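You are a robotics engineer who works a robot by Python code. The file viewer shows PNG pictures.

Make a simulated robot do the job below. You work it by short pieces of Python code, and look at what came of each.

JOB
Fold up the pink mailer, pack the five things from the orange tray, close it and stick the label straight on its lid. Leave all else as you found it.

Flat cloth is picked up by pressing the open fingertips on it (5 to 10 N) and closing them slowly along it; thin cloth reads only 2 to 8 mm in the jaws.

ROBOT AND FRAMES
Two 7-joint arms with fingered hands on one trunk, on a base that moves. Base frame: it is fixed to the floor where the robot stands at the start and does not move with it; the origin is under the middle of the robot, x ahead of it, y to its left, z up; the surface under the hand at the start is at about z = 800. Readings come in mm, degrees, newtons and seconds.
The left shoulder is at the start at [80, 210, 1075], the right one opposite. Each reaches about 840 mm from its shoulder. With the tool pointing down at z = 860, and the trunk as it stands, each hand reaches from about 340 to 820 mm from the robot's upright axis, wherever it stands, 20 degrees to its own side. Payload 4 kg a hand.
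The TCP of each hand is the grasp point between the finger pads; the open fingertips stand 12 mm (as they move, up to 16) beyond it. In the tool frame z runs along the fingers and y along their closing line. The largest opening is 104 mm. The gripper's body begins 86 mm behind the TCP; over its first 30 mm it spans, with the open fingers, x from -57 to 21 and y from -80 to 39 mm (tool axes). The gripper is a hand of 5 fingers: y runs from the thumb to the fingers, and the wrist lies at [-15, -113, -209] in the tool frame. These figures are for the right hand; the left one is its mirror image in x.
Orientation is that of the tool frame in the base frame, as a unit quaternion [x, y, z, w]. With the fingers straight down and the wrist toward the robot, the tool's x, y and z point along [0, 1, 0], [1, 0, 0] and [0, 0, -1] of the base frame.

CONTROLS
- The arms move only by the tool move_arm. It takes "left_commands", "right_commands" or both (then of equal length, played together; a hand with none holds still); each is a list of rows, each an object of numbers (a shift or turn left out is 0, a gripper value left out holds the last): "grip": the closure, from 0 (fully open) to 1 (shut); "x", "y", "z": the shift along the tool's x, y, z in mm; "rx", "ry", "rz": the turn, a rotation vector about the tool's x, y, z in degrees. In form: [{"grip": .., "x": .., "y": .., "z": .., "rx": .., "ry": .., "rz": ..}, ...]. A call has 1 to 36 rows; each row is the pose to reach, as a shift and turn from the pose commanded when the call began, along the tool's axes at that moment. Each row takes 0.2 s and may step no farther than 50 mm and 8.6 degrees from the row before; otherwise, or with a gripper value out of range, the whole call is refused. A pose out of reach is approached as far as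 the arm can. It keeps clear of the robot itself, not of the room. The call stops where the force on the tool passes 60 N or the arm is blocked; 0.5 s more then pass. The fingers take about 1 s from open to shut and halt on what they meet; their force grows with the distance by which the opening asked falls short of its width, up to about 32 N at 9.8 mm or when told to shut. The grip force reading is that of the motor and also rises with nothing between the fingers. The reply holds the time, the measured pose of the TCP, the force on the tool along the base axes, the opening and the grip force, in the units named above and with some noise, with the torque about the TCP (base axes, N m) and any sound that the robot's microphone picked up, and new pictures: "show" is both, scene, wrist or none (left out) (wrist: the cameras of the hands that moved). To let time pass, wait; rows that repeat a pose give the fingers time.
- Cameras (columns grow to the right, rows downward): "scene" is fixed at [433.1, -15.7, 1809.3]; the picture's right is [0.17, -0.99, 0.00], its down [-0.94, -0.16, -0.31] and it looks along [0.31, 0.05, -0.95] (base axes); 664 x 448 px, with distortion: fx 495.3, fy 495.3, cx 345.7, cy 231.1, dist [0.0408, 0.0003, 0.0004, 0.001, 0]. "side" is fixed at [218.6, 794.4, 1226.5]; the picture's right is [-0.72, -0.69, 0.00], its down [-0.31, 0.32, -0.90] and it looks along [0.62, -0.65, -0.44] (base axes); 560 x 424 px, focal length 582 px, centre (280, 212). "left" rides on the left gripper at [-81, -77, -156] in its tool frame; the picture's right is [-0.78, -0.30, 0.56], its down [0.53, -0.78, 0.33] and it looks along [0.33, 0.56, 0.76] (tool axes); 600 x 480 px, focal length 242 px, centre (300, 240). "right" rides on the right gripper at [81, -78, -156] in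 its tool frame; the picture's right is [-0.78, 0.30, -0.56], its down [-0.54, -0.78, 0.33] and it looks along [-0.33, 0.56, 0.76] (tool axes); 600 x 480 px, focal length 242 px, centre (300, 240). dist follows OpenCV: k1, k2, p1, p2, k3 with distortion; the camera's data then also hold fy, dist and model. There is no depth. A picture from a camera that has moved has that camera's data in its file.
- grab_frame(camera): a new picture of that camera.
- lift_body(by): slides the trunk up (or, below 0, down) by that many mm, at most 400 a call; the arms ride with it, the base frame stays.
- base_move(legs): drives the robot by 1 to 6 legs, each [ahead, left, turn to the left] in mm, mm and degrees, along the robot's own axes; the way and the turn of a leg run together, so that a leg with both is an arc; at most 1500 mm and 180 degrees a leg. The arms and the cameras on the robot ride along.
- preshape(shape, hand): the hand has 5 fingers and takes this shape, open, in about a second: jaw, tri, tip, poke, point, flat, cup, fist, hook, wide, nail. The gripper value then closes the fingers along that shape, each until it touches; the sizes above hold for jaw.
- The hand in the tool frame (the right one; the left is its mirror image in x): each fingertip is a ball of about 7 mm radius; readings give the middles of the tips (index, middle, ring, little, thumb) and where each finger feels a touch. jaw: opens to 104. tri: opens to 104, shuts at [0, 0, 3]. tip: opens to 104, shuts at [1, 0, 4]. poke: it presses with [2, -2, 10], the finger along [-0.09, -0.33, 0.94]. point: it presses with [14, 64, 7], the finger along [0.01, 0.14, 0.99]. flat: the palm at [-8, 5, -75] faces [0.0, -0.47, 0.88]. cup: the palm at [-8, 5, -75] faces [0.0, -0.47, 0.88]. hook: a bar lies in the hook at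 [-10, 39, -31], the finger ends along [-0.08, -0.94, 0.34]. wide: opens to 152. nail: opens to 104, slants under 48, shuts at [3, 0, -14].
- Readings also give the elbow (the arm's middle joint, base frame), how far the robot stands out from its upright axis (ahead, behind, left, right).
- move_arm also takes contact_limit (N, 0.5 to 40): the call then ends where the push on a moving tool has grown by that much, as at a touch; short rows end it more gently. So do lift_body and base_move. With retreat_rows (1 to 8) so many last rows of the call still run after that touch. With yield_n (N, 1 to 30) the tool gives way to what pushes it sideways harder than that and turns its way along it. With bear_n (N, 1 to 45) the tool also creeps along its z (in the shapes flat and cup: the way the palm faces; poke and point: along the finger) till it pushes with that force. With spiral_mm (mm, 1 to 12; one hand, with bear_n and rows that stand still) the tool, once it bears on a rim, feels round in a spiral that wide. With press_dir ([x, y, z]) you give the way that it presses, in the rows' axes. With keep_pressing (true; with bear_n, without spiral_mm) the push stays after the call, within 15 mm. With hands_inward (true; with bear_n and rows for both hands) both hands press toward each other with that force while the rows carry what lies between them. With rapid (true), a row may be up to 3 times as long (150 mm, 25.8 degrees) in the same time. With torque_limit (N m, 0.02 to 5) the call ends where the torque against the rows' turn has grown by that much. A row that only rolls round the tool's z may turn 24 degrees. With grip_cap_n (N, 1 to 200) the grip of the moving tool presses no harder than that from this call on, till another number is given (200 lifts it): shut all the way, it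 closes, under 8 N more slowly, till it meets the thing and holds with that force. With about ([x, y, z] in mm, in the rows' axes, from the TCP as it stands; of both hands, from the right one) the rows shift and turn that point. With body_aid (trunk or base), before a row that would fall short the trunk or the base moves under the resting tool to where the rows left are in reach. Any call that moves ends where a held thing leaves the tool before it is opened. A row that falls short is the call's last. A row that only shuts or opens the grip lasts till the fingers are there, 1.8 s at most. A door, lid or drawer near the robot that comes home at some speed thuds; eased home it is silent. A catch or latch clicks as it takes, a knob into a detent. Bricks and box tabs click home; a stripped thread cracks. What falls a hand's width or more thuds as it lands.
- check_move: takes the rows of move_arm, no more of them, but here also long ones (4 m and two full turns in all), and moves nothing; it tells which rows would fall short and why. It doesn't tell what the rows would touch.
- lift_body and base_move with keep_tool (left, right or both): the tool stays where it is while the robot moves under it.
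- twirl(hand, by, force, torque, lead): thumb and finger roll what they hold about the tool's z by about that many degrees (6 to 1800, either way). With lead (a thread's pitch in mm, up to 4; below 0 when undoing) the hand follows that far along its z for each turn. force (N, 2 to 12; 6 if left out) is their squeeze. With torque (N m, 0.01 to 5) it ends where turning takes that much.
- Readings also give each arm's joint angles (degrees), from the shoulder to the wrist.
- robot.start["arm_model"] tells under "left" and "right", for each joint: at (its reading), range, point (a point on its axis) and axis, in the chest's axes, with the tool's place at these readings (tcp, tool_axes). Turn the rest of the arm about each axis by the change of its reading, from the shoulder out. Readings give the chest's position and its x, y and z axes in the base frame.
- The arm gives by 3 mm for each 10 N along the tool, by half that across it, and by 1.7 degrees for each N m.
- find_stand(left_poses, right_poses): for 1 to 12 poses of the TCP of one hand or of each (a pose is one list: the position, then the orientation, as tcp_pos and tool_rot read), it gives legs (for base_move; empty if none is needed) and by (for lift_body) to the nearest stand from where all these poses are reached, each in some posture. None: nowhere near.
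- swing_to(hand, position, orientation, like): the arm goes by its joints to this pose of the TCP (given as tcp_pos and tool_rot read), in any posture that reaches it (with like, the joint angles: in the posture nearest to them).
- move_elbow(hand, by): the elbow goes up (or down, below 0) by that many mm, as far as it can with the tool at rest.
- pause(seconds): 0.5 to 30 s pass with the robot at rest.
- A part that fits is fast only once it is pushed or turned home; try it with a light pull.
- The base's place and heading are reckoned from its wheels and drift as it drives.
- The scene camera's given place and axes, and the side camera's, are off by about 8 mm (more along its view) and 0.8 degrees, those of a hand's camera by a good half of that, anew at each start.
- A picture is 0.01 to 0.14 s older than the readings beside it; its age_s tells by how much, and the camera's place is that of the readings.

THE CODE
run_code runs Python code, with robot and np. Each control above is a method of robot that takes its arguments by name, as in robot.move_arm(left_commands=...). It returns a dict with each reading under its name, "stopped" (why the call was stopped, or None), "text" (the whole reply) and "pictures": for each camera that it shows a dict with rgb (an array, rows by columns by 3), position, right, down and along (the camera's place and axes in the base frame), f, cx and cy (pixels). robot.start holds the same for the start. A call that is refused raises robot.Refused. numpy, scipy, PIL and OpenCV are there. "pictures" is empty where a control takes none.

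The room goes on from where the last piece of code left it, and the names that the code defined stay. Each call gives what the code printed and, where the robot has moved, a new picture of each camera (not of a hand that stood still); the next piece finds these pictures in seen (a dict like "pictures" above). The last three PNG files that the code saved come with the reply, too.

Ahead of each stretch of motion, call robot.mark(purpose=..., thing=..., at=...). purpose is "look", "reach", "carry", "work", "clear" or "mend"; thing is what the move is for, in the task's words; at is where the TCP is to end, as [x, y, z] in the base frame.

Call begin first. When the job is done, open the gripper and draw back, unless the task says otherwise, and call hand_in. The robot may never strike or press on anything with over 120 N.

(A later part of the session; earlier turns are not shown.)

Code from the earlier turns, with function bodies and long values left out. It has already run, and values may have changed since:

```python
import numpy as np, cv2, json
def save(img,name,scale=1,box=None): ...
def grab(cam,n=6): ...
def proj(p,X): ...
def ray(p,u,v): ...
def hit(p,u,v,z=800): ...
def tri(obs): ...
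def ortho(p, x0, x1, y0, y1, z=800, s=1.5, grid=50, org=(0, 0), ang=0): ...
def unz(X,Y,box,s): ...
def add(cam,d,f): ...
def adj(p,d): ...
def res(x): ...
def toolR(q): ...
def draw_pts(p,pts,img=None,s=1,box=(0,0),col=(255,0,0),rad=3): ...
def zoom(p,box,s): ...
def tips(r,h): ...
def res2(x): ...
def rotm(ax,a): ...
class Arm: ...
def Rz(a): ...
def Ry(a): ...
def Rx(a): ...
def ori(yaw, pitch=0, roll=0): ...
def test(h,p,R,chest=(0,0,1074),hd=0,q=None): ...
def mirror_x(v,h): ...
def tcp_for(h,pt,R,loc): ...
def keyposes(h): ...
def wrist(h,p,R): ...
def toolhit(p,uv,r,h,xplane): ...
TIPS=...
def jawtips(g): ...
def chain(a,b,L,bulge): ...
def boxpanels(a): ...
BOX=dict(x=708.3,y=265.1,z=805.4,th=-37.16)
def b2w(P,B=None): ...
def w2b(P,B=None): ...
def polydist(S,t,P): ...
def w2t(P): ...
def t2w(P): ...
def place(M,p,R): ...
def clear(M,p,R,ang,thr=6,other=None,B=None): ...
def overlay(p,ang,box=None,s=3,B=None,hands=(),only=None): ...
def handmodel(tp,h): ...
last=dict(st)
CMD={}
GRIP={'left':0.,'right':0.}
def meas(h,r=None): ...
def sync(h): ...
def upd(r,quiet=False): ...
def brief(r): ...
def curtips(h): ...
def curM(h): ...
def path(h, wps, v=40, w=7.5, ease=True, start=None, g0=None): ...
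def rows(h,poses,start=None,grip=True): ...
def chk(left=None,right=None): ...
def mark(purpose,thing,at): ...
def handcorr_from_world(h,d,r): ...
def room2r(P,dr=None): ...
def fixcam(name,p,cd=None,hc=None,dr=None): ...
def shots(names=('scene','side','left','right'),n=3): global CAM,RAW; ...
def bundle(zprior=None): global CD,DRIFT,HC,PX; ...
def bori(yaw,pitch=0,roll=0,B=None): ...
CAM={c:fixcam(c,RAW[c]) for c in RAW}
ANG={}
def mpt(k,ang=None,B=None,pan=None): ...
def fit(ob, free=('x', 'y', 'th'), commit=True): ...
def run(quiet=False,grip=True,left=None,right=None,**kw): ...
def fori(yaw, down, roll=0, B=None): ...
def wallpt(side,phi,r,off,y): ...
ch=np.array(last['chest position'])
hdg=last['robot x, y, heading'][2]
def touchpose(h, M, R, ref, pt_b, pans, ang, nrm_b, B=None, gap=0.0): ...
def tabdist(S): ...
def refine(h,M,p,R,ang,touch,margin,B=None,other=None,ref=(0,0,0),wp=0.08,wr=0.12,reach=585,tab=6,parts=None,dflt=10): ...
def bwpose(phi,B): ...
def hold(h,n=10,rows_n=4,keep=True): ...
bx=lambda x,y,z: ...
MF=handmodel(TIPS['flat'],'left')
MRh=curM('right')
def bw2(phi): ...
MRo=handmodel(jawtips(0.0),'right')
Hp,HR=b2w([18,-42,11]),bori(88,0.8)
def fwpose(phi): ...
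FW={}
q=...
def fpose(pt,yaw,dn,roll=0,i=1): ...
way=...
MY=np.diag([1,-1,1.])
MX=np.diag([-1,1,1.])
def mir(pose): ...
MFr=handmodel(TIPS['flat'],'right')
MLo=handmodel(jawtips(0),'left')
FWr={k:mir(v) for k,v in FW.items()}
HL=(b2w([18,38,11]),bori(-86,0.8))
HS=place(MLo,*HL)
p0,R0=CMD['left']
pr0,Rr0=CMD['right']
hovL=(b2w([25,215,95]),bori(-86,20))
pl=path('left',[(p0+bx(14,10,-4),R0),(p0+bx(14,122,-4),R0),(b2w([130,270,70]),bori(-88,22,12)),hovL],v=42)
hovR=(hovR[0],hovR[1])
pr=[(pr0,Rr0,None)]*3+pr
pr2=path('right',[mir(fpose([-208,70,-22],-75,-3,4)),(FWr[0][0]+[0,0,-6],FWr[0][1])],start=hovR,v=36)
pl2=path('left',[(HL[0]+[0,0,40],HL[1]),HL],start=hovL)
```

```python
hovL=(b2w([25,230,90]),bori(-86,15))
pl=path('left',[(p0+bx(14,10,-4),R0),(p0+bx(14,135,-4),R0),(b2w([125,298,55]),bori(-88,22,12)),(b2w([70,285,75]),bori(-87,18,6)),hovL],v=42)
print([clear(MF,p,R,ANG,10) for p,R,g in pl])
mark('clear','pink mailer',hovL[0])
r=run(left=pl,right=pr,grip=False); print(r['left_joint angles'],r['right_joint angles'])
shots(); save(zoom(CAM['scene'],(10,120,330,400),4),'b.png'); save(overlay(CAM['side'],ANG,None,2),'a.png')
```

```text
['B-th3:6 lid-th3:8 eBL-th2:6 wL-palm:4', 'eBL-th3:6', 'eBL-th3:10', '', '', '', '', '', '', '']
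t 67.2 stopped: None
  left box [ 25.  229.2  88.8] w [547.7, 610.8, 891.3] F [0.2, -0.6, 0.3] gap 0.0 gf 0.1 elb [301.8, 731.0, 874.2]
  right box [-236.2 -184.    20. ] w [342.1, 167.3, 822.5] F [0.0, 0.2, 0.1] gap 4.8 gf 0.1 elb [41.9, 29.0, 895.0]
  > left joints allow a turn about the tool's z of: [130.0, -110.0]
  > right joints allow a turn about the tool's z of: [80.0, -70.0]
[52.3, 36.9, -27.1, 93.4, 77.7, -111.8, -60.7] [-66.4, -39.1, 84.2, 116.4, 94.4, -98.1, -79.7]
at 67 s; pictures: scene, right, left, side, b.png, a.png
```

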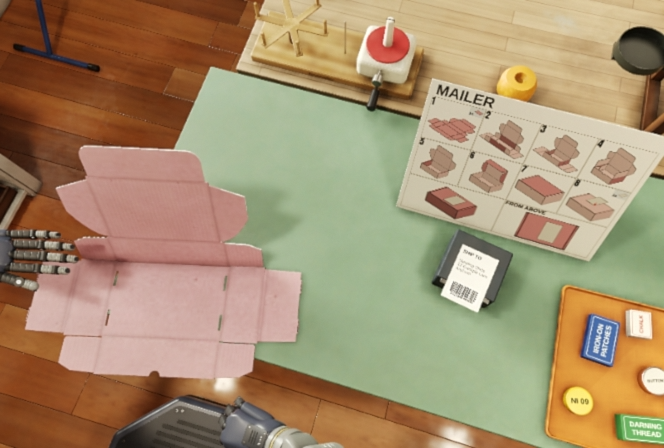

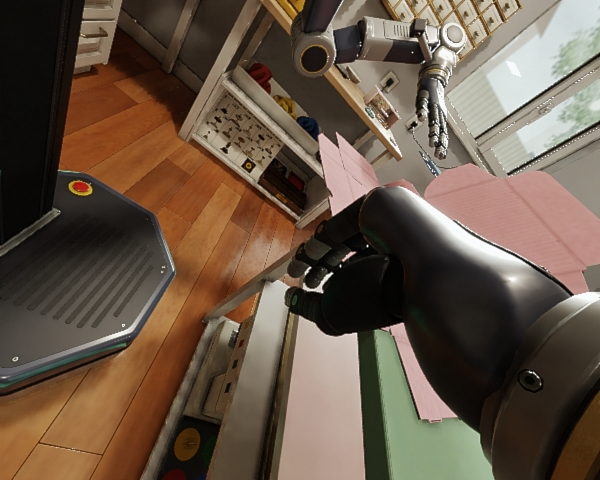

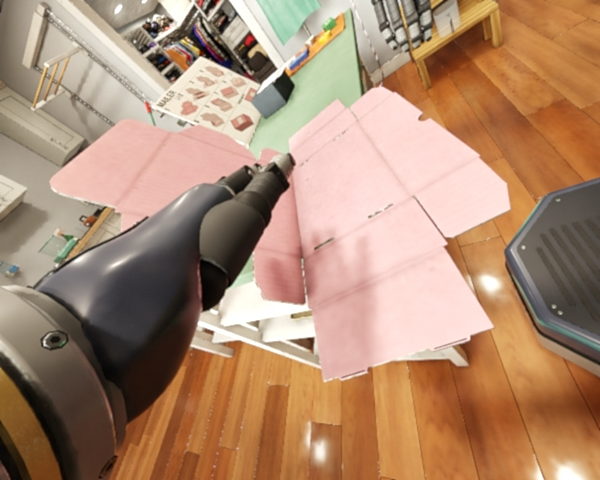

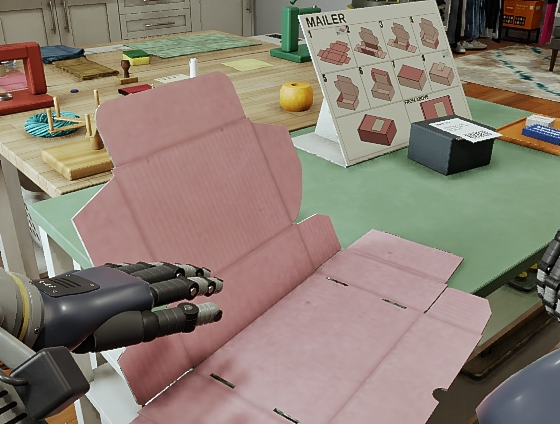

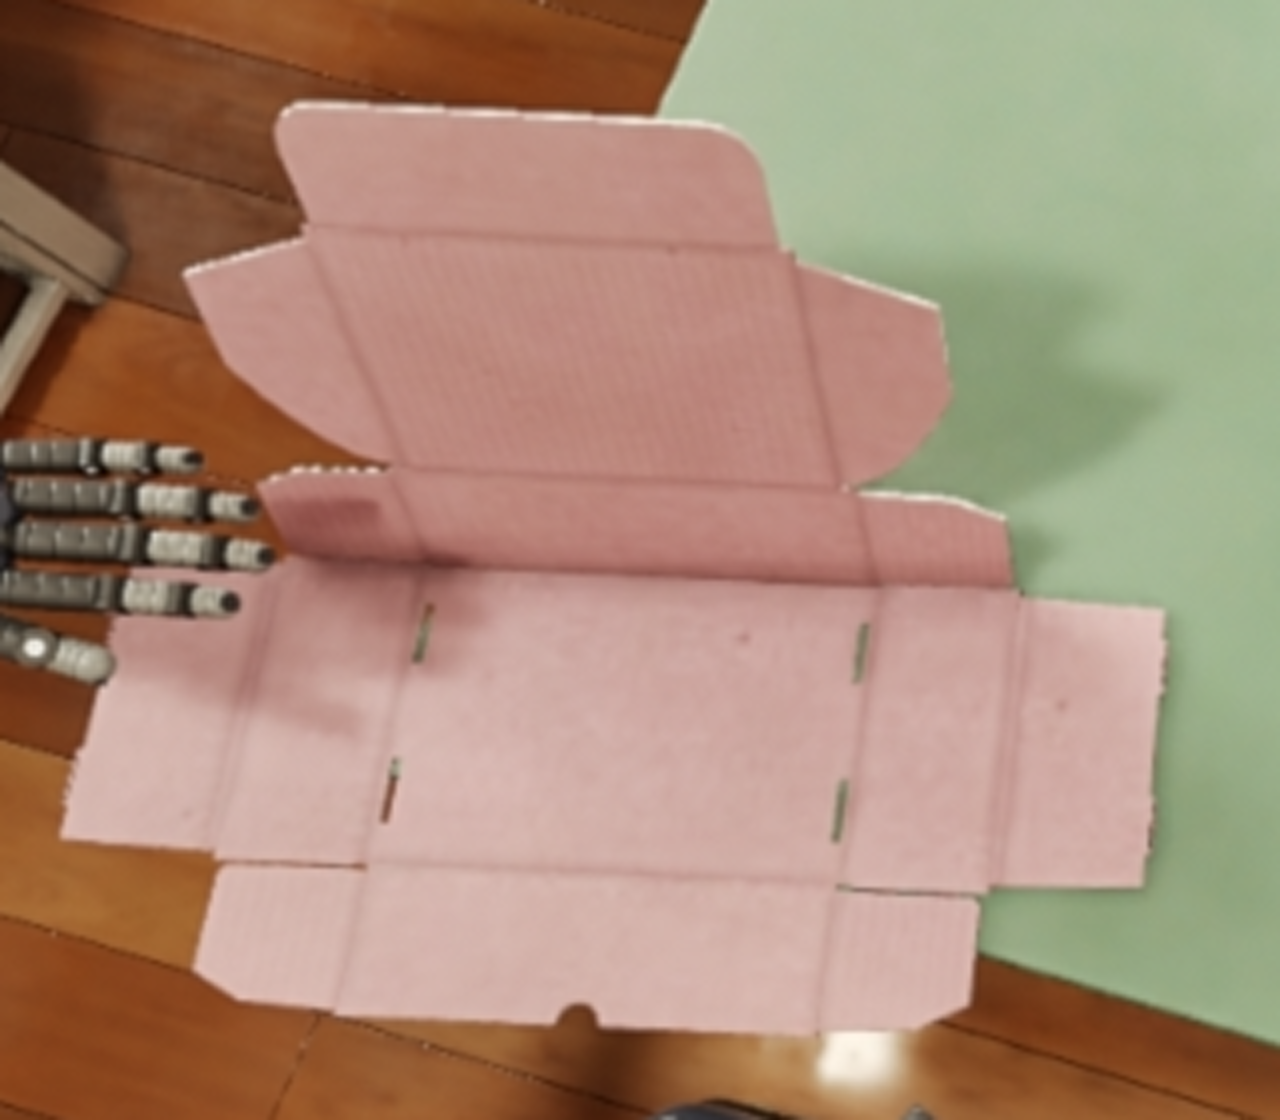

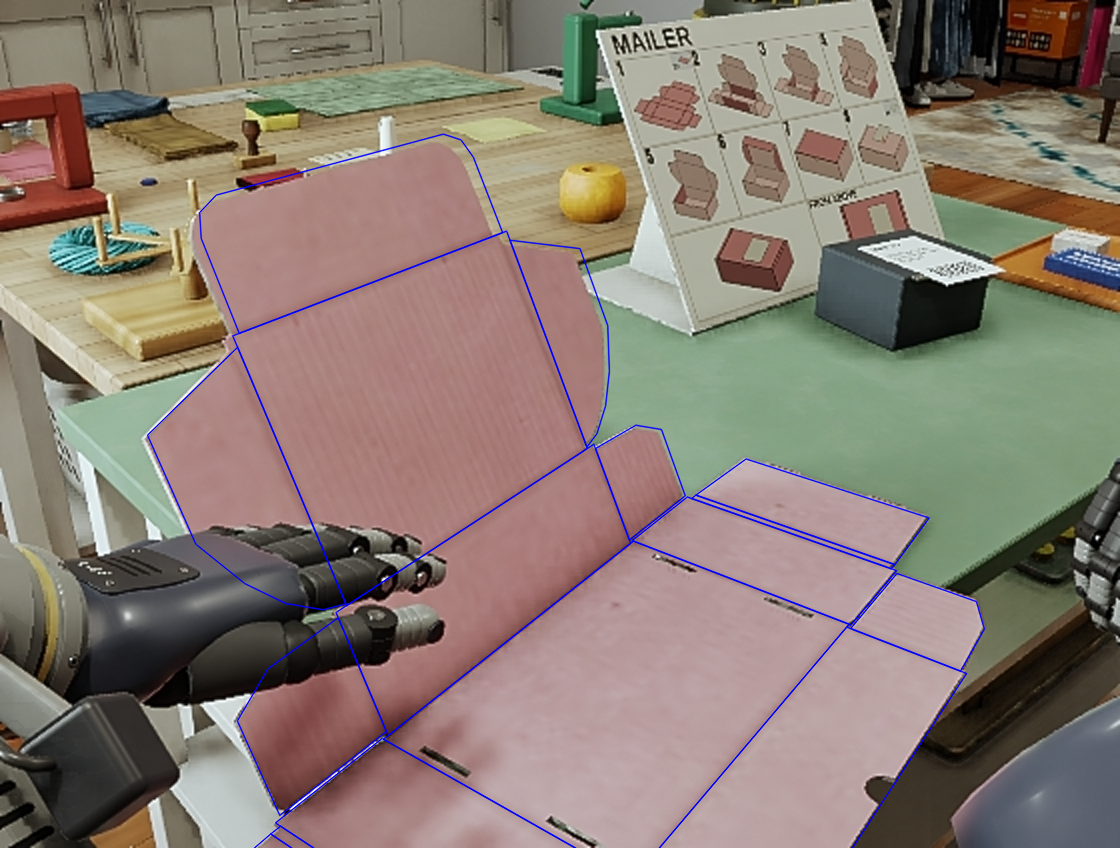

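```python
ANG.update(B=63,lid=0)
mark('reach','pink mailer',HL[0])
upd(robot.preshape(shape='jaw',hand='left'),True); GRIP['left']=0
upd(robot.preshape(shape='flat',hand='right'),True); GRIP['right']=0
pl2=path('left',[(HL[0]+bx(0,40,45),HL[1]),(HL[0]+[0,0,5],HL[1])],v=38)
pr2=path('right',[mir(fpose([-208,70,-22],-75,-3,4)),(FWr[0][0]+[0,0,-6],FWr[0][1])],v=30)
print([clear(MLo,p,R,ANG,10) for p,R,g in pl2])
chk(right=pr2+[(*FWr[k],0) for k in FWr])
r=run(left=pl2,right=pr2,grip=False); print(r['right_joint angles'],r['right_fingertips'])
mark('work','pink mailer',HL[0])
r=hold('left',22,5)
chk(right=[(*FWr[k],0) for k in FWr])
```

```text
['', '', '', '', '', '', 'base-th3:6 TABLE-th3:7']
check: right hand would fall short: row 18, 19, 20, 21 (row 18: joint 1 at its end (1 is at the shoulder); short by 22.0 mm and 4.0 degrees; another posture of the arm reaches the last pose; with body_aid the robot looks for a place from which the rows are in reach)
right fingertips at the last pose, as now bent (base frame): [[505.0, 305.0, 811.0], [531.0, 307.0, 807.0], [548.0, 289.0, 812.0], [563.0, 267.0, 833.0], [461.0, 281.0, 836.0]]
t 71.9 stopped: None
  left box [16.7 37.5 16.4] w [564.3, 419.6, 818.9] F [0.0, -1.0, 0.1] gap 96.7 gf 0.1 elb [346.4, 695.1, 879.4]
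  right box [-199.8 -106.3 -111.4] w [368.2, 249.1, 691.1] F [0.6, -0.3, -0.3] gap 96.0 gf 0.1 elb [46.1, 95.7, 856.1]
  > left joints allow a turn about the tool's z of: [150.0, -110.0]
  > right joints allow a turn about the tool's z of: [110.0, -80.0]
[-51.9, -25.5, 55.4, 91.7, 90.7, -84.7, -106.0] [[11.8, 95.5, -25.5], [-10.8, 107.0, -19.7], [-32.0, 94.5, -20.7], [-54.0, 73.1, -34.2], [40.9, 56.3, -46.6]]
t 73.5 stopped: None
  left box [17.6 36.9 10.2] w [565.2, 419.2, 812.7] F [-0.2, 3.2, 22.4] gap 95.6 gf 0.1 elb [337.9, 689.4, 877.1]
  right box [-199.3 -104.6 -111.4] w [368.5, 250.8, 691.1] F [0.2, 1.0, 0.6] gap 96.0 gf 0.0 elb [46.1, 95.7, 856.1]
  > left_mean force: [-0.16, 1.34, 14.64]
  > left_still pressing with: 22
  > left_touch: [-, [9.2, 62.2, 11.1], -, -, [-3.0, -66.6, 7.3]]
  > right_mean force: [-0.05, 0.01, -0.06]
  > left joints allow a turn about the tool's z of: [150.0, -120.0]
check: right hand would fall short: row 10, 11, 12, 13 (row 10: joint 1 at its end (1 is at the shoulder); short by 23.0 mm and 5.0 degrees; another posture of the arm reaches the last pose; with body_aid the robot looks for a place from which the rows are in reach)
right fingertips at the last pose, as now bent (base frame): [[506.0, 306.0, 812.0], [531.0, 308.0, 809.0], [547.0, 291.0, 813.0], [561.0, 267.0, 832.0], [465.0, 282.0, 836.0]]
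at 74 s; pictures: scene, right, left, side
```

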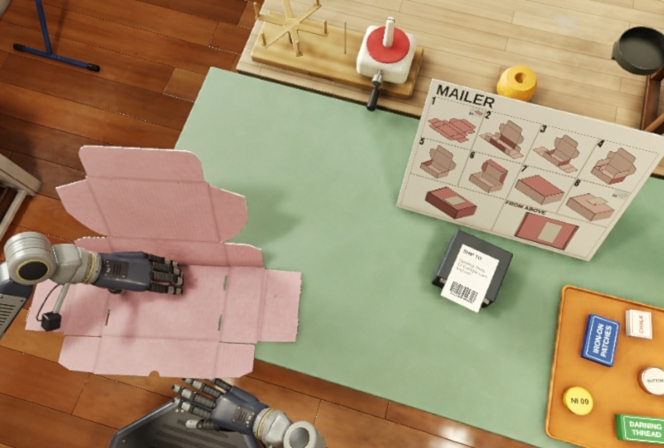

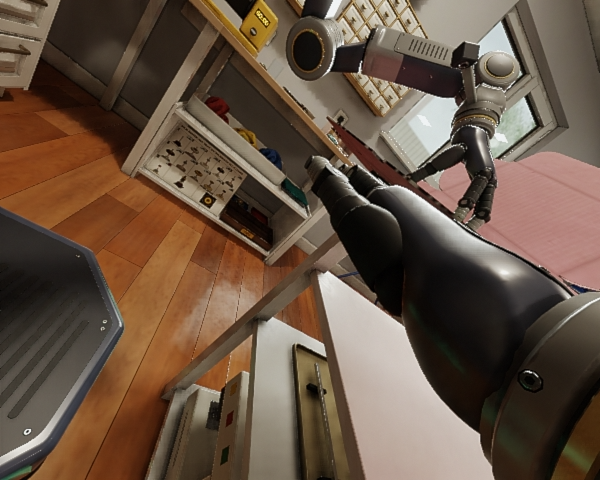

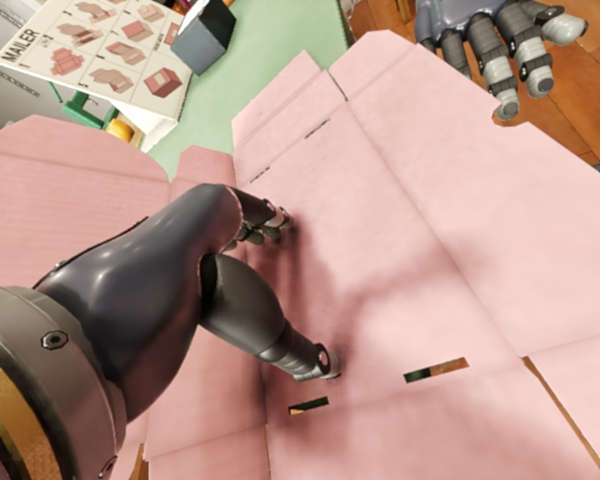

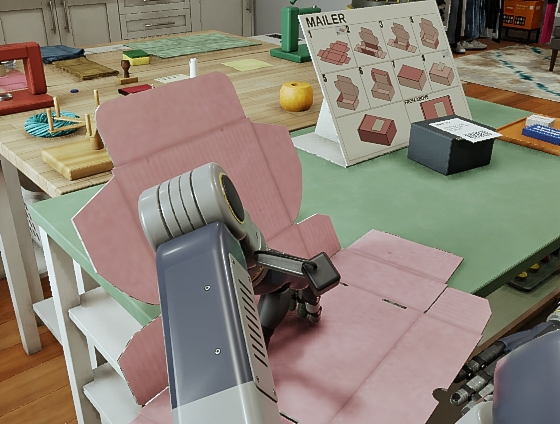

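```python
HS=place(curM('left'),*meas('left'))
def fwposeR(phi,yawE,dnE):
    I=lambda ys:np.interp(phi,[0,30,60,90,120,150,175],ys); a=np.radians(phi)
    R=fori(I([-74,-73,-70,-66,-(62+yawE)/2,-yawE,-yawE]),I([-4,4,12,18,dnE-4,dnE,dnE]),I([4,0,-6,-8,0,6,6]))
    w=I([0,0,0,0,0.5,1,1]); ref=TIPS['flat'][3]*(1-w)*0.5+TIPS['flat'][2]*(0.5+0.5*w)*(1-0.5*w)+TIPS['flat'][1]*0.5*w
    p=touchpose('left',MF,R,ref,wallpt(-1,phi,I([60,56,54,52,52,56,60]),8,I([62,60,60,62,70,75,75])),['F','eFL'],dict(F=phi),np.array([-np.sin(a),0,-np.cos(a)]))
    p,R=mir((p,R))
    return refine('right',MFr,p,R,dict(ANG,F=phi),['F'],dict(eFR=3,base=3,SR=6),ref=ref,other=HS)[:2]
for yawE,dnE in((45,24),(60,18),(35,28)):
    W={phi:fwposeR(phi,yawE,dnE) for phi in(0,15,30,45,60,75,90,105,120,135,150,162,174)}
    print(yawE,dnE,[clear(MFr,*W[k],dict(ANG,F=k),5,other=HS) for k in W][7:])
    pr=path('right',[W[k] for k in W][1:],v=13,w=5); chk(right=pr)
```

```text
45 24 ['F-lf3:-0', 'F-rf3:-0', 'F-rf3:-0', 'F-rf3:-0', 'F-mf3:-0', 'F-mf3:0']
check: every row is in reach
right fingertips at the last pose, as now bent (base frame): [[511.0, 317.0, 810.0], [536.0, 312.0, 808.0], [547.0, 290.0, 809.0], [551.0, 260.0, 823.0], [463.0, 301.0, 827.0]]
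60 18 ['F-lf3:-0', 'F-lf3:0', 'F-rf3:-0 eFR-lf3:5', 'F-rf3:0', 'F-rf3:0', 'F-mf3:0']
check: every row is in reach
right fingertips at the last pose, as now bent (base frame): [[509.0, 308.0, 808.0], [534.0, 310.0, 807.0], [550.0, 292.0, 807.0], [562.0, 263.0, 819.0], [466.0, 279.0, 821.0]]
35 28 ['F-lf3:-0', 'F-rf3:-0', 'F-rf3:0', 'F-mf3:-0', 'F-mf3:0', 'F-mf3:0']
check: every row is in reach
right fingertips at the last pose, as now bent (base frame): [[514.0, 322.0, 811.0], [538.0, 312.0, 808.0], [544.0, 289.0, 810.0], [545.0, 260.0, 825.0], [465.0, 316.0, 830.0]]
at 79 s; pictures: scene, side
```

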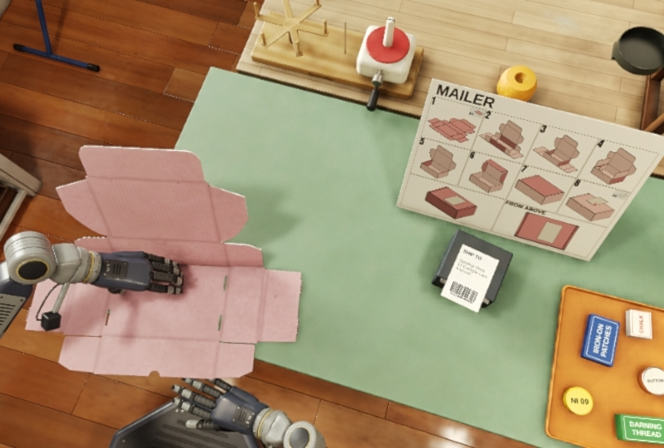

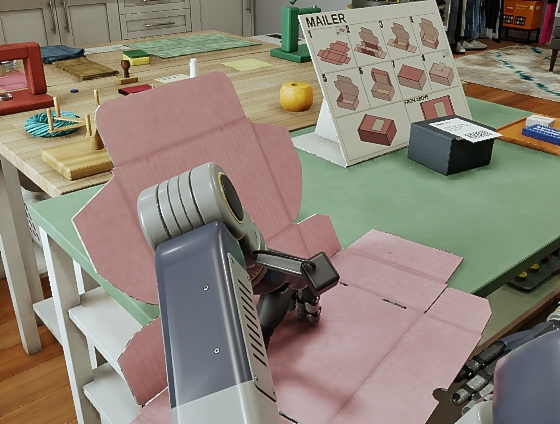

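```python
W={phi:fwposeR(phi,45,24) for phi in(0,15,30,45,60,75,90,105,120,135,150,162,174)}
print(w2b(tips(last,'right')))
mark('work','pink mailer',W[174][0])
r=run(right=path('right',[W[k] for k in(0,15,30,45,60)],v=13,w=5),grip=False); print(w2b(tips(last,'right')))
if not r['bad'] and 'right_touch' in r['text']:
    r=run(right=path('right',[W[k] for k in(75,90,105,120,135,150,162,174)],v=13,w=5)+[(*W[174],None)]*2,grip=False); print(w2b(tips(last,'right')))
shots(); save(overlay(CAM['left'],dict(ANG,F=170),None,2),'a.png')
```

```text
[[-194.6  -34.9  -40.5]
 [-169.3  -29.6  -37.7]
 [-152.2  -46.8  -41.9]
 [-139.1  -77.7  -40.1]
 [-235.7  -68.3  -45.3]]
t 81.8 stopped: None
  left box [19.  39.   9.9] w [566.4, 421.4, 812.4] F [0.8, 3.1, 23.4] gap 95.6 gf 0.1 elb [337.1, 693.4, 875.9]
  right box [-195.9 -112.3  -17.5] w [372.8, 243.6, 785.0] F [-2.6, -1.0, -2.2] gap 96.0 gf 0.1 elb [86.5, 80.7, 849.8]
  > left_still pressing with: 22
  > left_touch: [-, [9.4, 62.9, 11.4], -, -, [-3.7, -65.3, 7.0]]
  > right_touch: [-, -, -, [-58.9, 56.1, -69.9], -]
  > right joints allow a turn about the tool's z of: [130.0, -40.0]
[[-170.7  -30.8   33.7]
 [-145.4  -27.    28.7]
 [-130.5  -46.1   23.9]
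 [-115.4  -75.9   34.3]
 [-212.4  -61.1   46.7]]
t 84.9 stopped: None
  left box [18.7 37.3  9.1] w [566.3, 419.7, 811.6] F [7.6, 1.2, 21.6] gap 94.6 gf 0.0 elb [338.8, 694.1, 874.5]
  right box [-104.  -134.4   -9.3] w [466.8, 233.6, 793.2] F [-14.7, -6.1, 14.1] gap 96.0 gf 0.0 elb [125.2, 85.9, 842.3]
  > left_mean force: [6.7, 2.7, 21.47]
  > left_still pressing with: 22
  > left_touch: [-, [8.5, 62.4, 10.6], -, -, [-1.2, -65.4, 7.4]]
  > right_mean force: [-15.29, -7.77, 13.61]
  > right_touch: [-, [-14.0, 114.5, -19.8], [-39.0, 105.0, -25.5], -, -]
  > right joints allow a turn about the tool's z of: [270.0, -10.0]
[[ -55.8  -55.1   26.7]
 [ -31.2  -59.9   27.6]
 [ -18.8  -82.    36.7]
 [ -20.7 -113.8   42.5]
 [-106.3  -66.    39. ]]
at 86 s; pictures: scene, right, side, a.png
```

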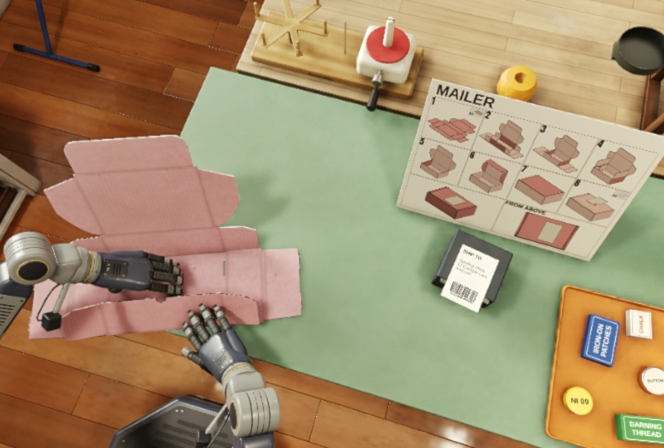

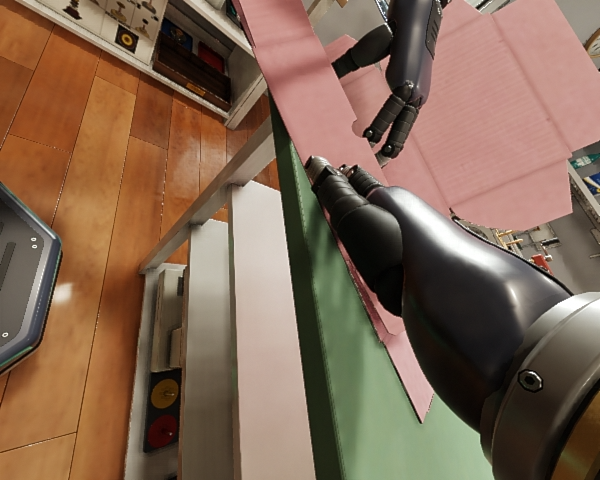

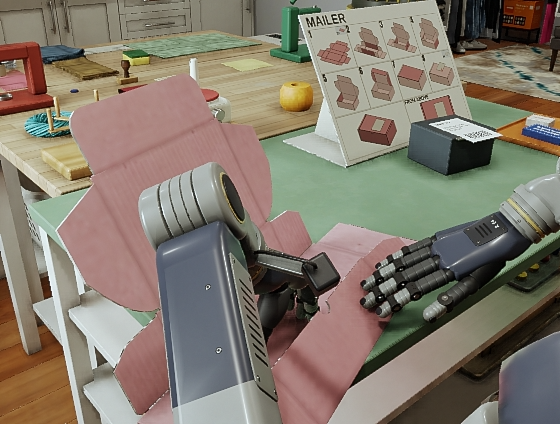

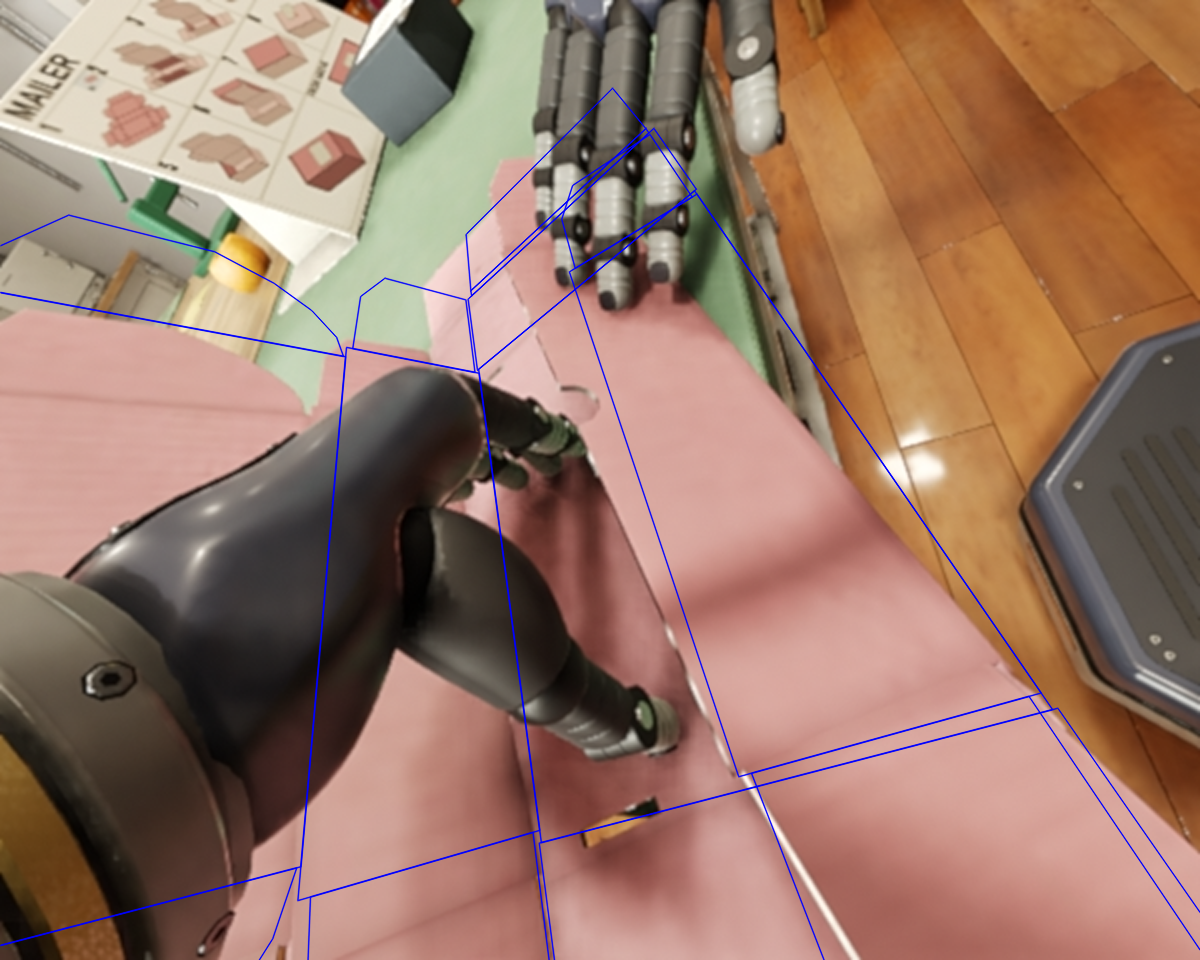

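```python
save(zoom(CAM['scene'],(10,120,330,400),4),'b.png'); save(zoom(CAM['right'],(200,0,600,440),3),'a.png'); save(zoom(CAM['side'],(40,60,480,424),3),'c.png')
print(last['right_ft_torque'],last['right_fingertips'],last['right_tool_rot'])
```

```text
[1.33, -1.59, 0.76] [[11.8, 95.5, -25.5], [-9.8, 107.8, -22.2], [-34.6, 100.3, -29.5], [-54.7, 75.8, -36.2], [40.9, 56.3, -46.6]] [0.287, 0.954, 0.045, 0.075]
at 86 s; pictures: b.png, a.png, c.png
```

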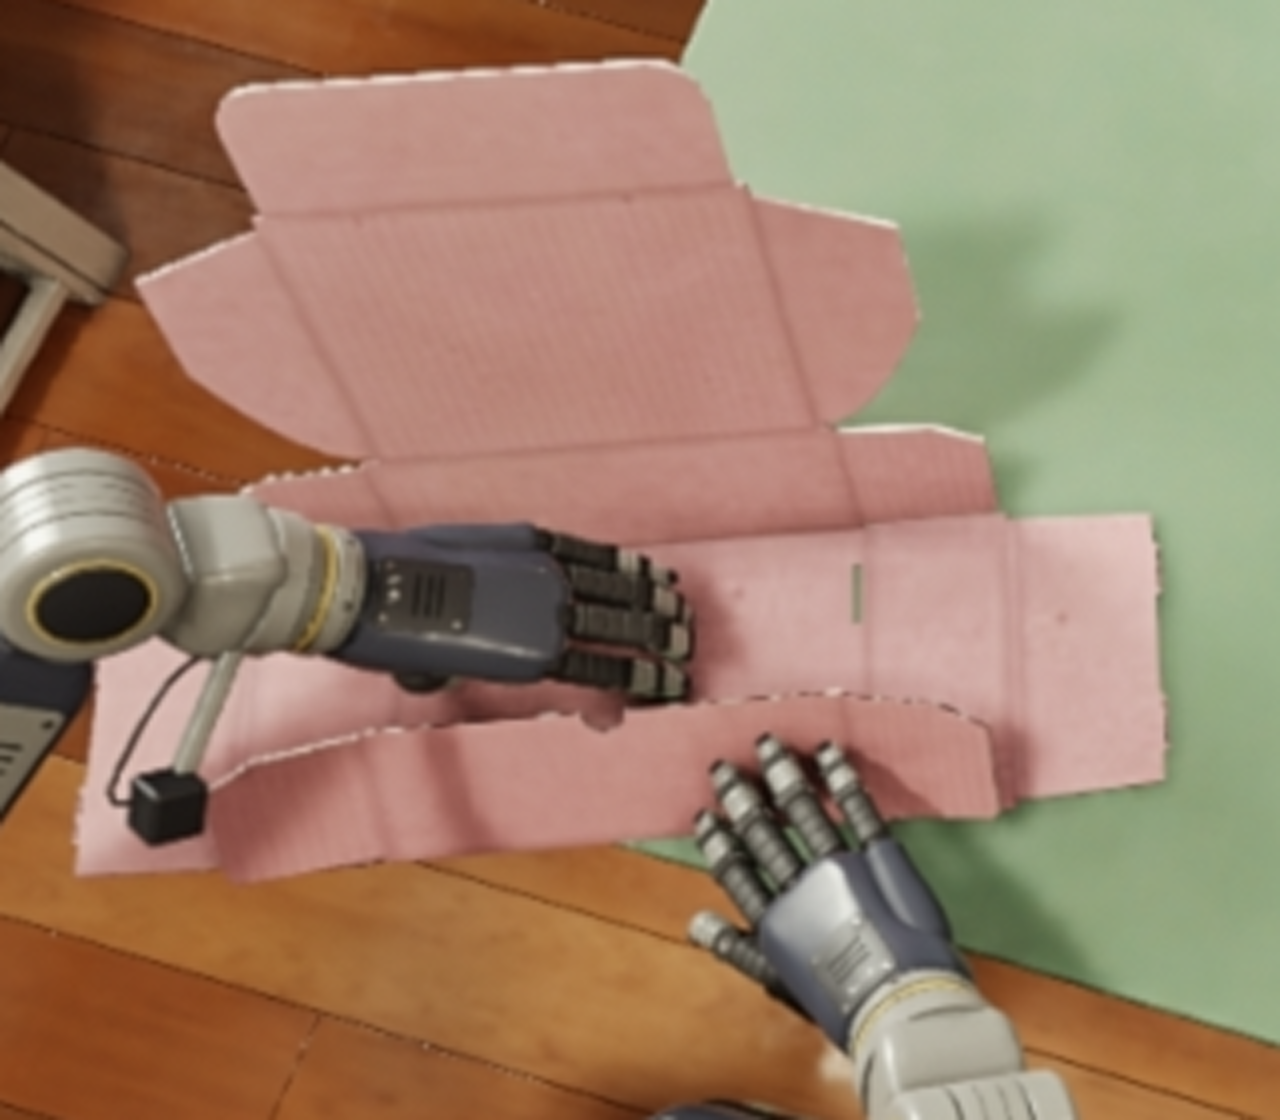

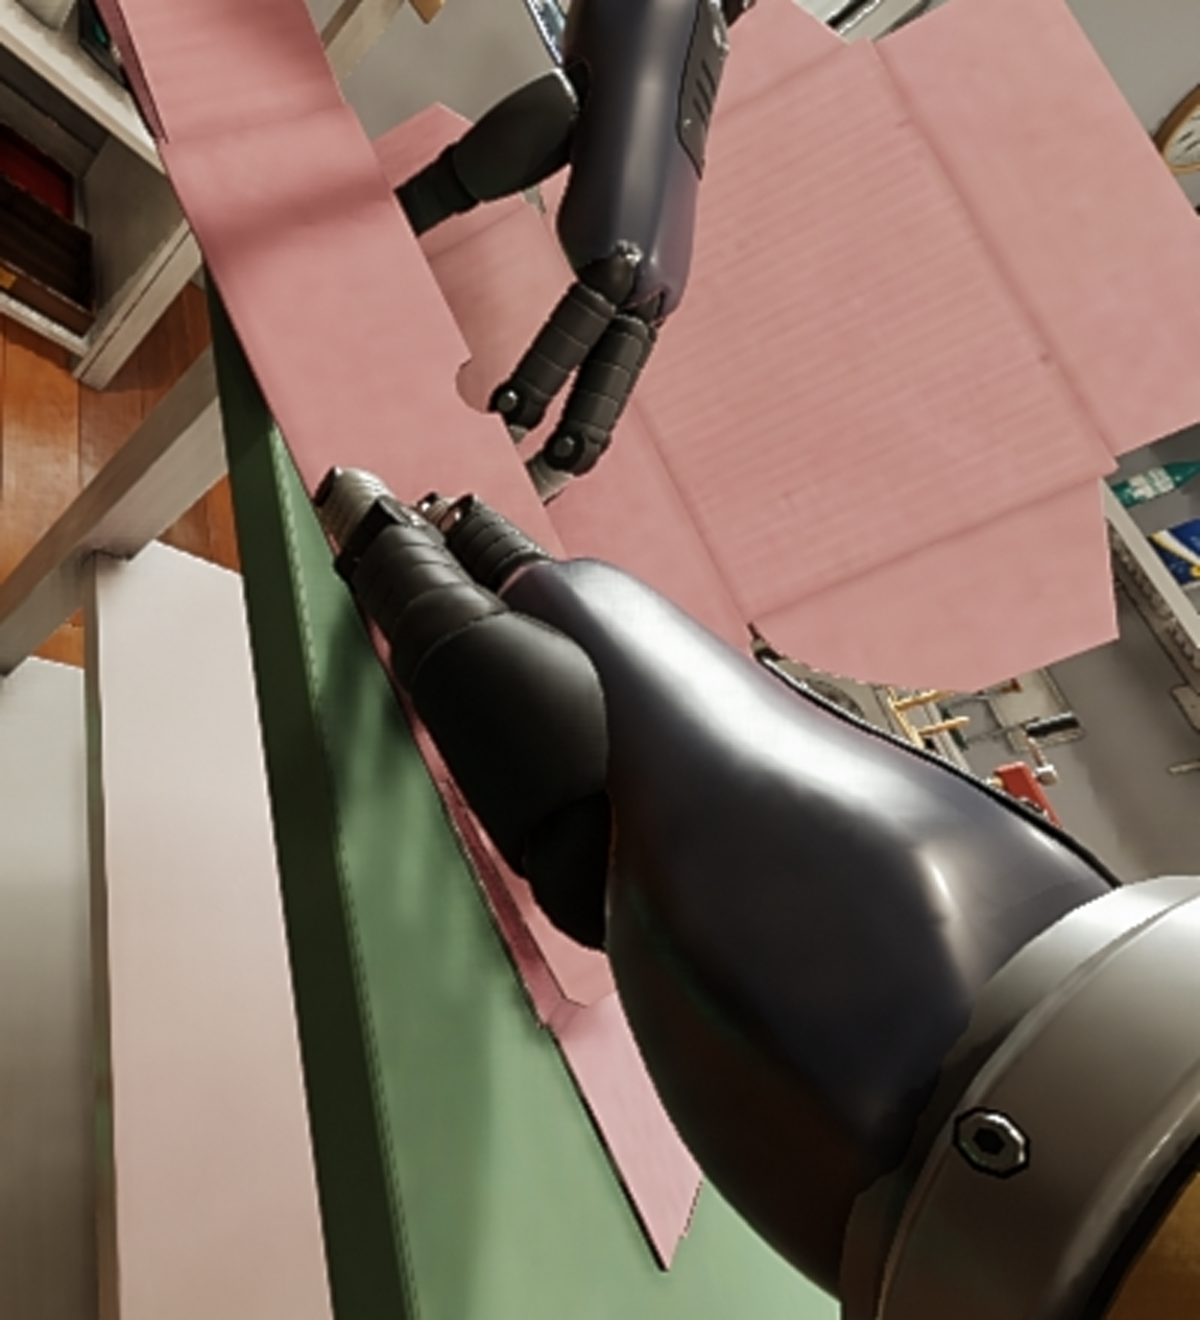

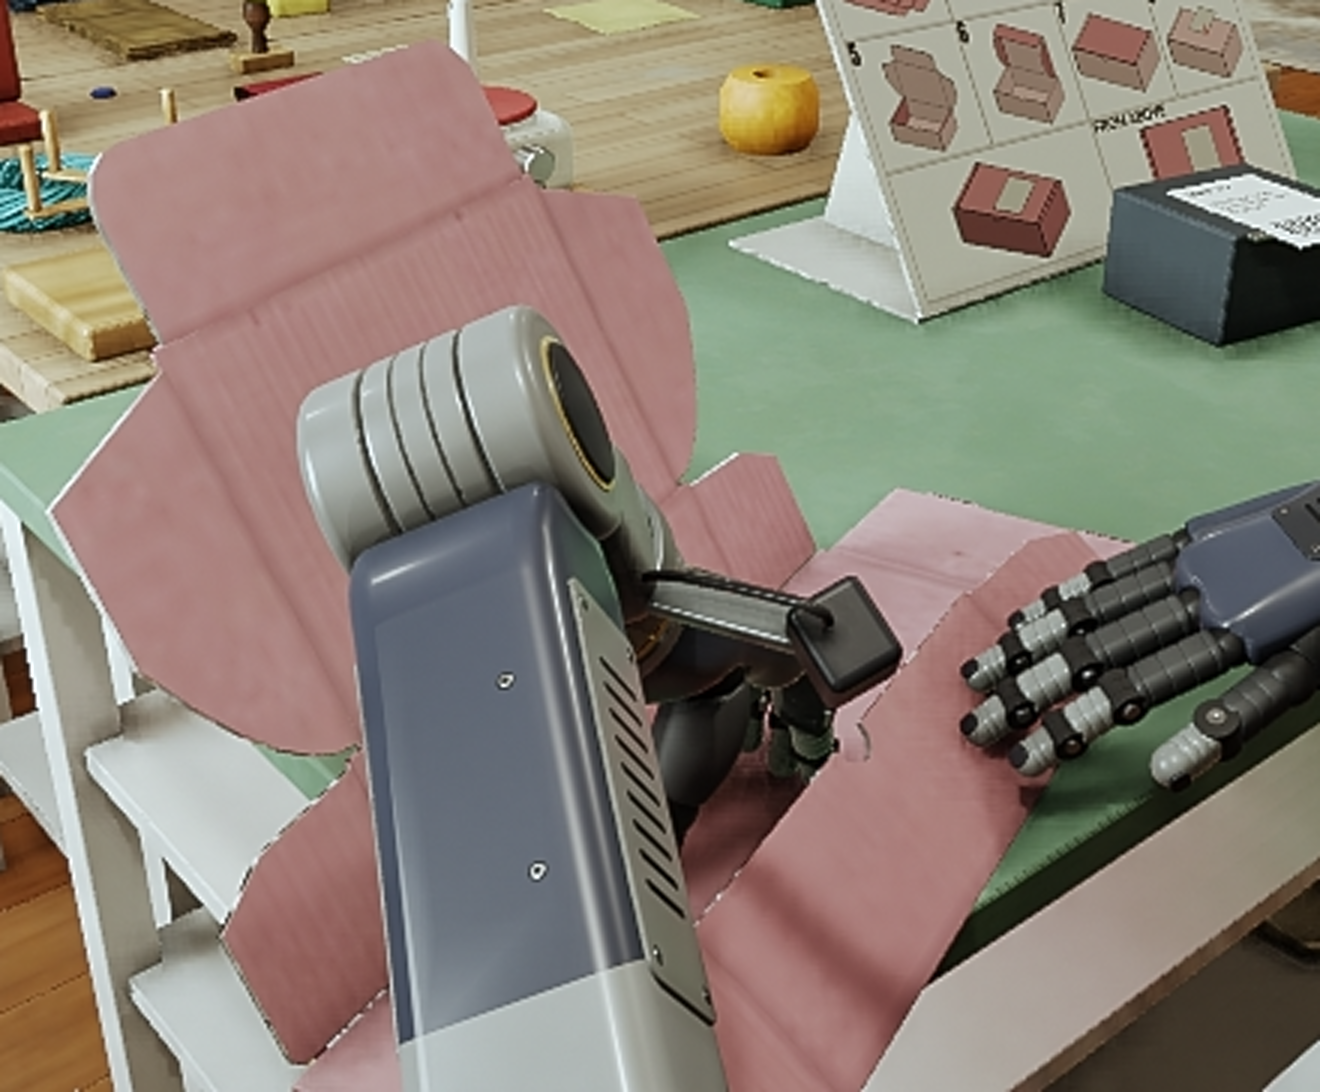

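```python
ANG.update(F=140); BOX.update(th=16,x=575)
fit([('scene',(10,120),4,dict(iLF=(76,875),iRF=(1164,777),iRB=(1150,514),sRB=(857,593),spot=(737,594),spot2=(1062,618),eRB=(983,438),eRB2=(930,428),wR=(898,225),wR2=(919,315),wL=(137,281),lidR=(745,186),lidL=(255,220),bR=(836,430),nL=(582,713),nR=(623,707),eRF=(990,724),eLF=(212,787))),
 ('side',(40,60),3,dict(wL=(51,512),lidL=(153,350),lidR=(526,178),eRB=(776,456),iRB=(897,490),eLB=(222,936))),
 ('right',(200,0),3,dict(nL=(469,360),nR=(498,413),fL=(345,102),iRF=(667,1269),lidR=(1115,467),wR=(1117,638)))],free=('x','y','th','B','lid','F','eFR'))
print(w2t([BOX['x'],BOX['y'],800])); print(w2b(tips(last,'right'))); print(w2b(tips(last,'left')))
c=b2w([-78,0,0]); ax=Rz(BOX['th'])@[0,1,0]; F_=np.array([-15.29,-7.77,13.61]); T_=np.array(last['right_ft_torque'])+np.cross((np.array(last['right_tcp_pos'])-c)/1000,last['right_force']); print('moment',T_@ax)
S=place(curM('left'),*meas('left')); S[:,:3]=w2b(S[:,:3]); print('holder to F',polydist(S,*boxpanels(ANG)['F']).min())
save(overlay(CAM['left'],ANG,None,2),'a.png')
```

```text
{'x': 568.1, 'y': 382.8, 'th': 15.3, 'B': 61.1, 'lid': -0.1, 'F': 142.7, 'eFR': -10.8} res {'sc:iLF': (-0.6, 1.9), 'sc:wL': (-1.5, -0.1), 'sc:lidL': (-1.5, -0.2), 'sc:eLF': (0.1, -1.5), 'si:wL': (-3.1, 0.6), 'si:lidL': (-0.4, 1.6), 'ri:fL': (1.8, 0.5), 'ri:iRF': (0.6, 4.3)}
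[ 73.7 118.   -0.8]
[[ -78.4  -45.3   26.7]
 [ -54.7  -53.5   27.6]
 [ -45.4  -77.    36.7]
 [ -51.7 -108.3   42.5]
 [-130.   -49.2   39. ]]
[[ -1.2 -22.4   7.9]
 [ 15.4 -23.1   6.3]
 [ 31.9 -25.4  11.2]
 [ 48.8 -23.   31. ]
 [ 12.4  95.    6.8]]
moment -0.9050301171074753
holder to F 3.952916979048597
at 86 s; pictures: a.png
```

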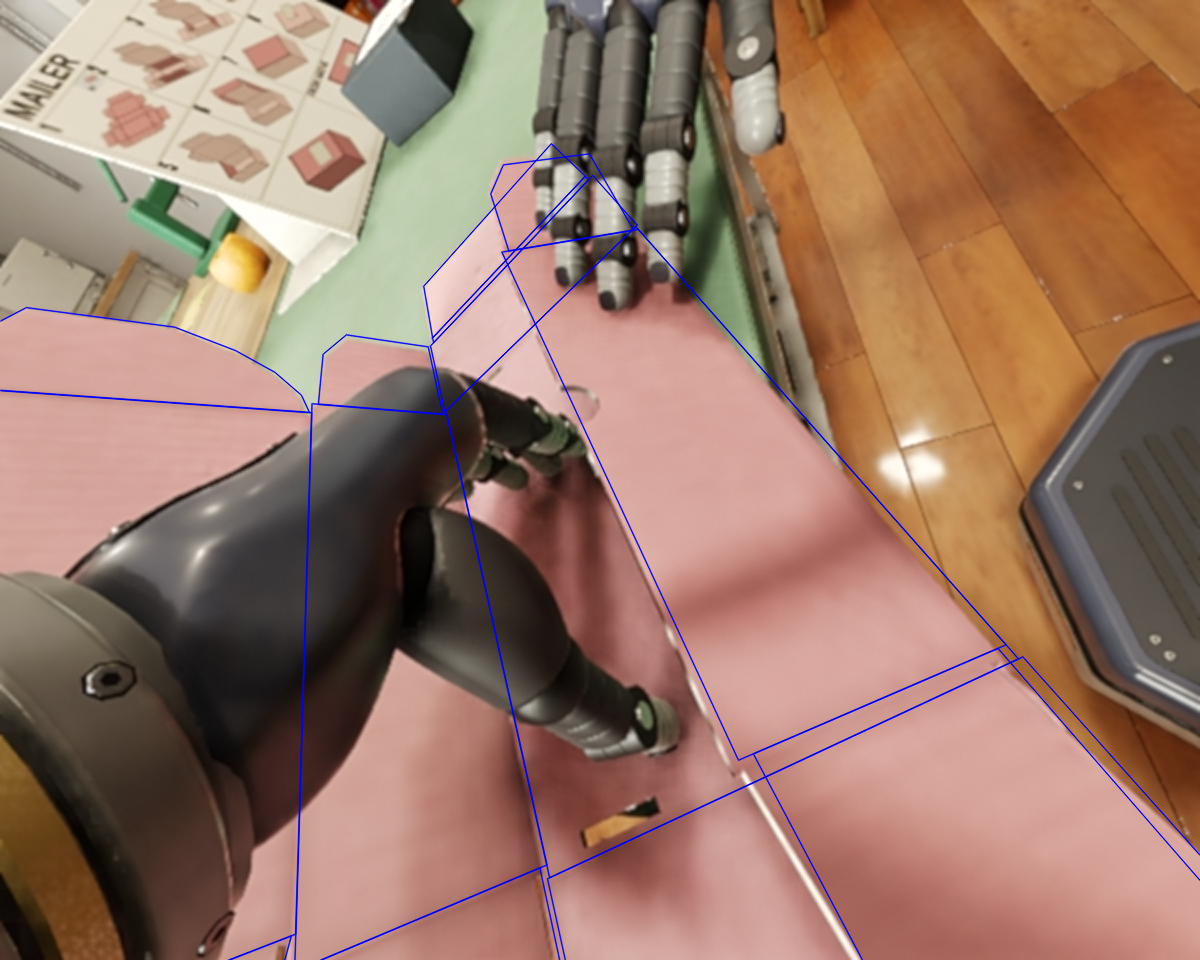

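```python
HS=place(curM('left'),*meas('left')); ANG['eFR']=0
def meanF(r,h):
    import re
    m=re.search(h+r'_mean force: \[([^\]]*)\]',r['text']); return np.array([float(x) for x in m.group(1).split(',')]) if m else None
p0,R0=meas('right'); nrm=bx(-np.sin(np.radians(135)),0,-np.cos(np.radians(135)))
print('cmd-meas',CMD['right'][0]-p0)
tgt=touchpose('right',MFr,R0,TIPS['flat'][2],wallpt(-1,124,50,8,-77),['F'],dict(F=124),np.array([-np.sin(np.radians(124)),0,-np.cos(np.radians(124))]))
print(w2b(tgt)-w2b(p0))
r=run(right=path('right',[(tgt,R0)],v=9),grip=False)
for s_ in(1,2,4):
    r=upd(robot.pause(seconds=s_),True); print(r['time'],meanF(r,'right'),r['right_ft_torque'],w2b(tips(last,'right'))[2])
shots(); save(overlay(CAM['left'],dict(ANG,F=122),None,2),'a.png')
```

```text
cmd-meas [ 3.1 -1.2 -4.9]
[-9.7  0.7 15.9]
t 89.4 stopped: None
  left box [ 8.  36.4  9.1] w [566.2, 420.0, 811.6] F [2.6, 4.3, 22.0] gap 93.8 gf 0.1 elb [339.1, 693.6, 872.2]
  right box [-146.5 -117.9    2.7] w [457.8, 230.5, 805.2] F [-0.9, -2.1, 1.4] gap 96.0 gf 0.1 elb [112.4, 88.5, 841.5]
  > left_still pressing with: 22
  > left_touch: [-, [9.1, 61.8, 10.7], -, -, [-3.7, -64.7, 6.4]]
  > right_touch: [-, [-18.5, 106.8, -11.3], -, -, -]
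  > right joints allow a turn about the tool's z of: [130.0, -20.0]
90.5 [-2.  -1.6  2.2] [0.18, -0.23, 0.0] [-59.3 -77.5  38.3]
92.5 [-1.6 -0.6  1.6] [0.15, -0.29, 0.04] [-58.8 -74.8  42.1]
96.6 [-1.8 -0.1  2. ] [0.16, -0.23, 0.09] [-59.9 -75.8  39.4]
at 98 s; pictures: scene, right, side, a.png
```

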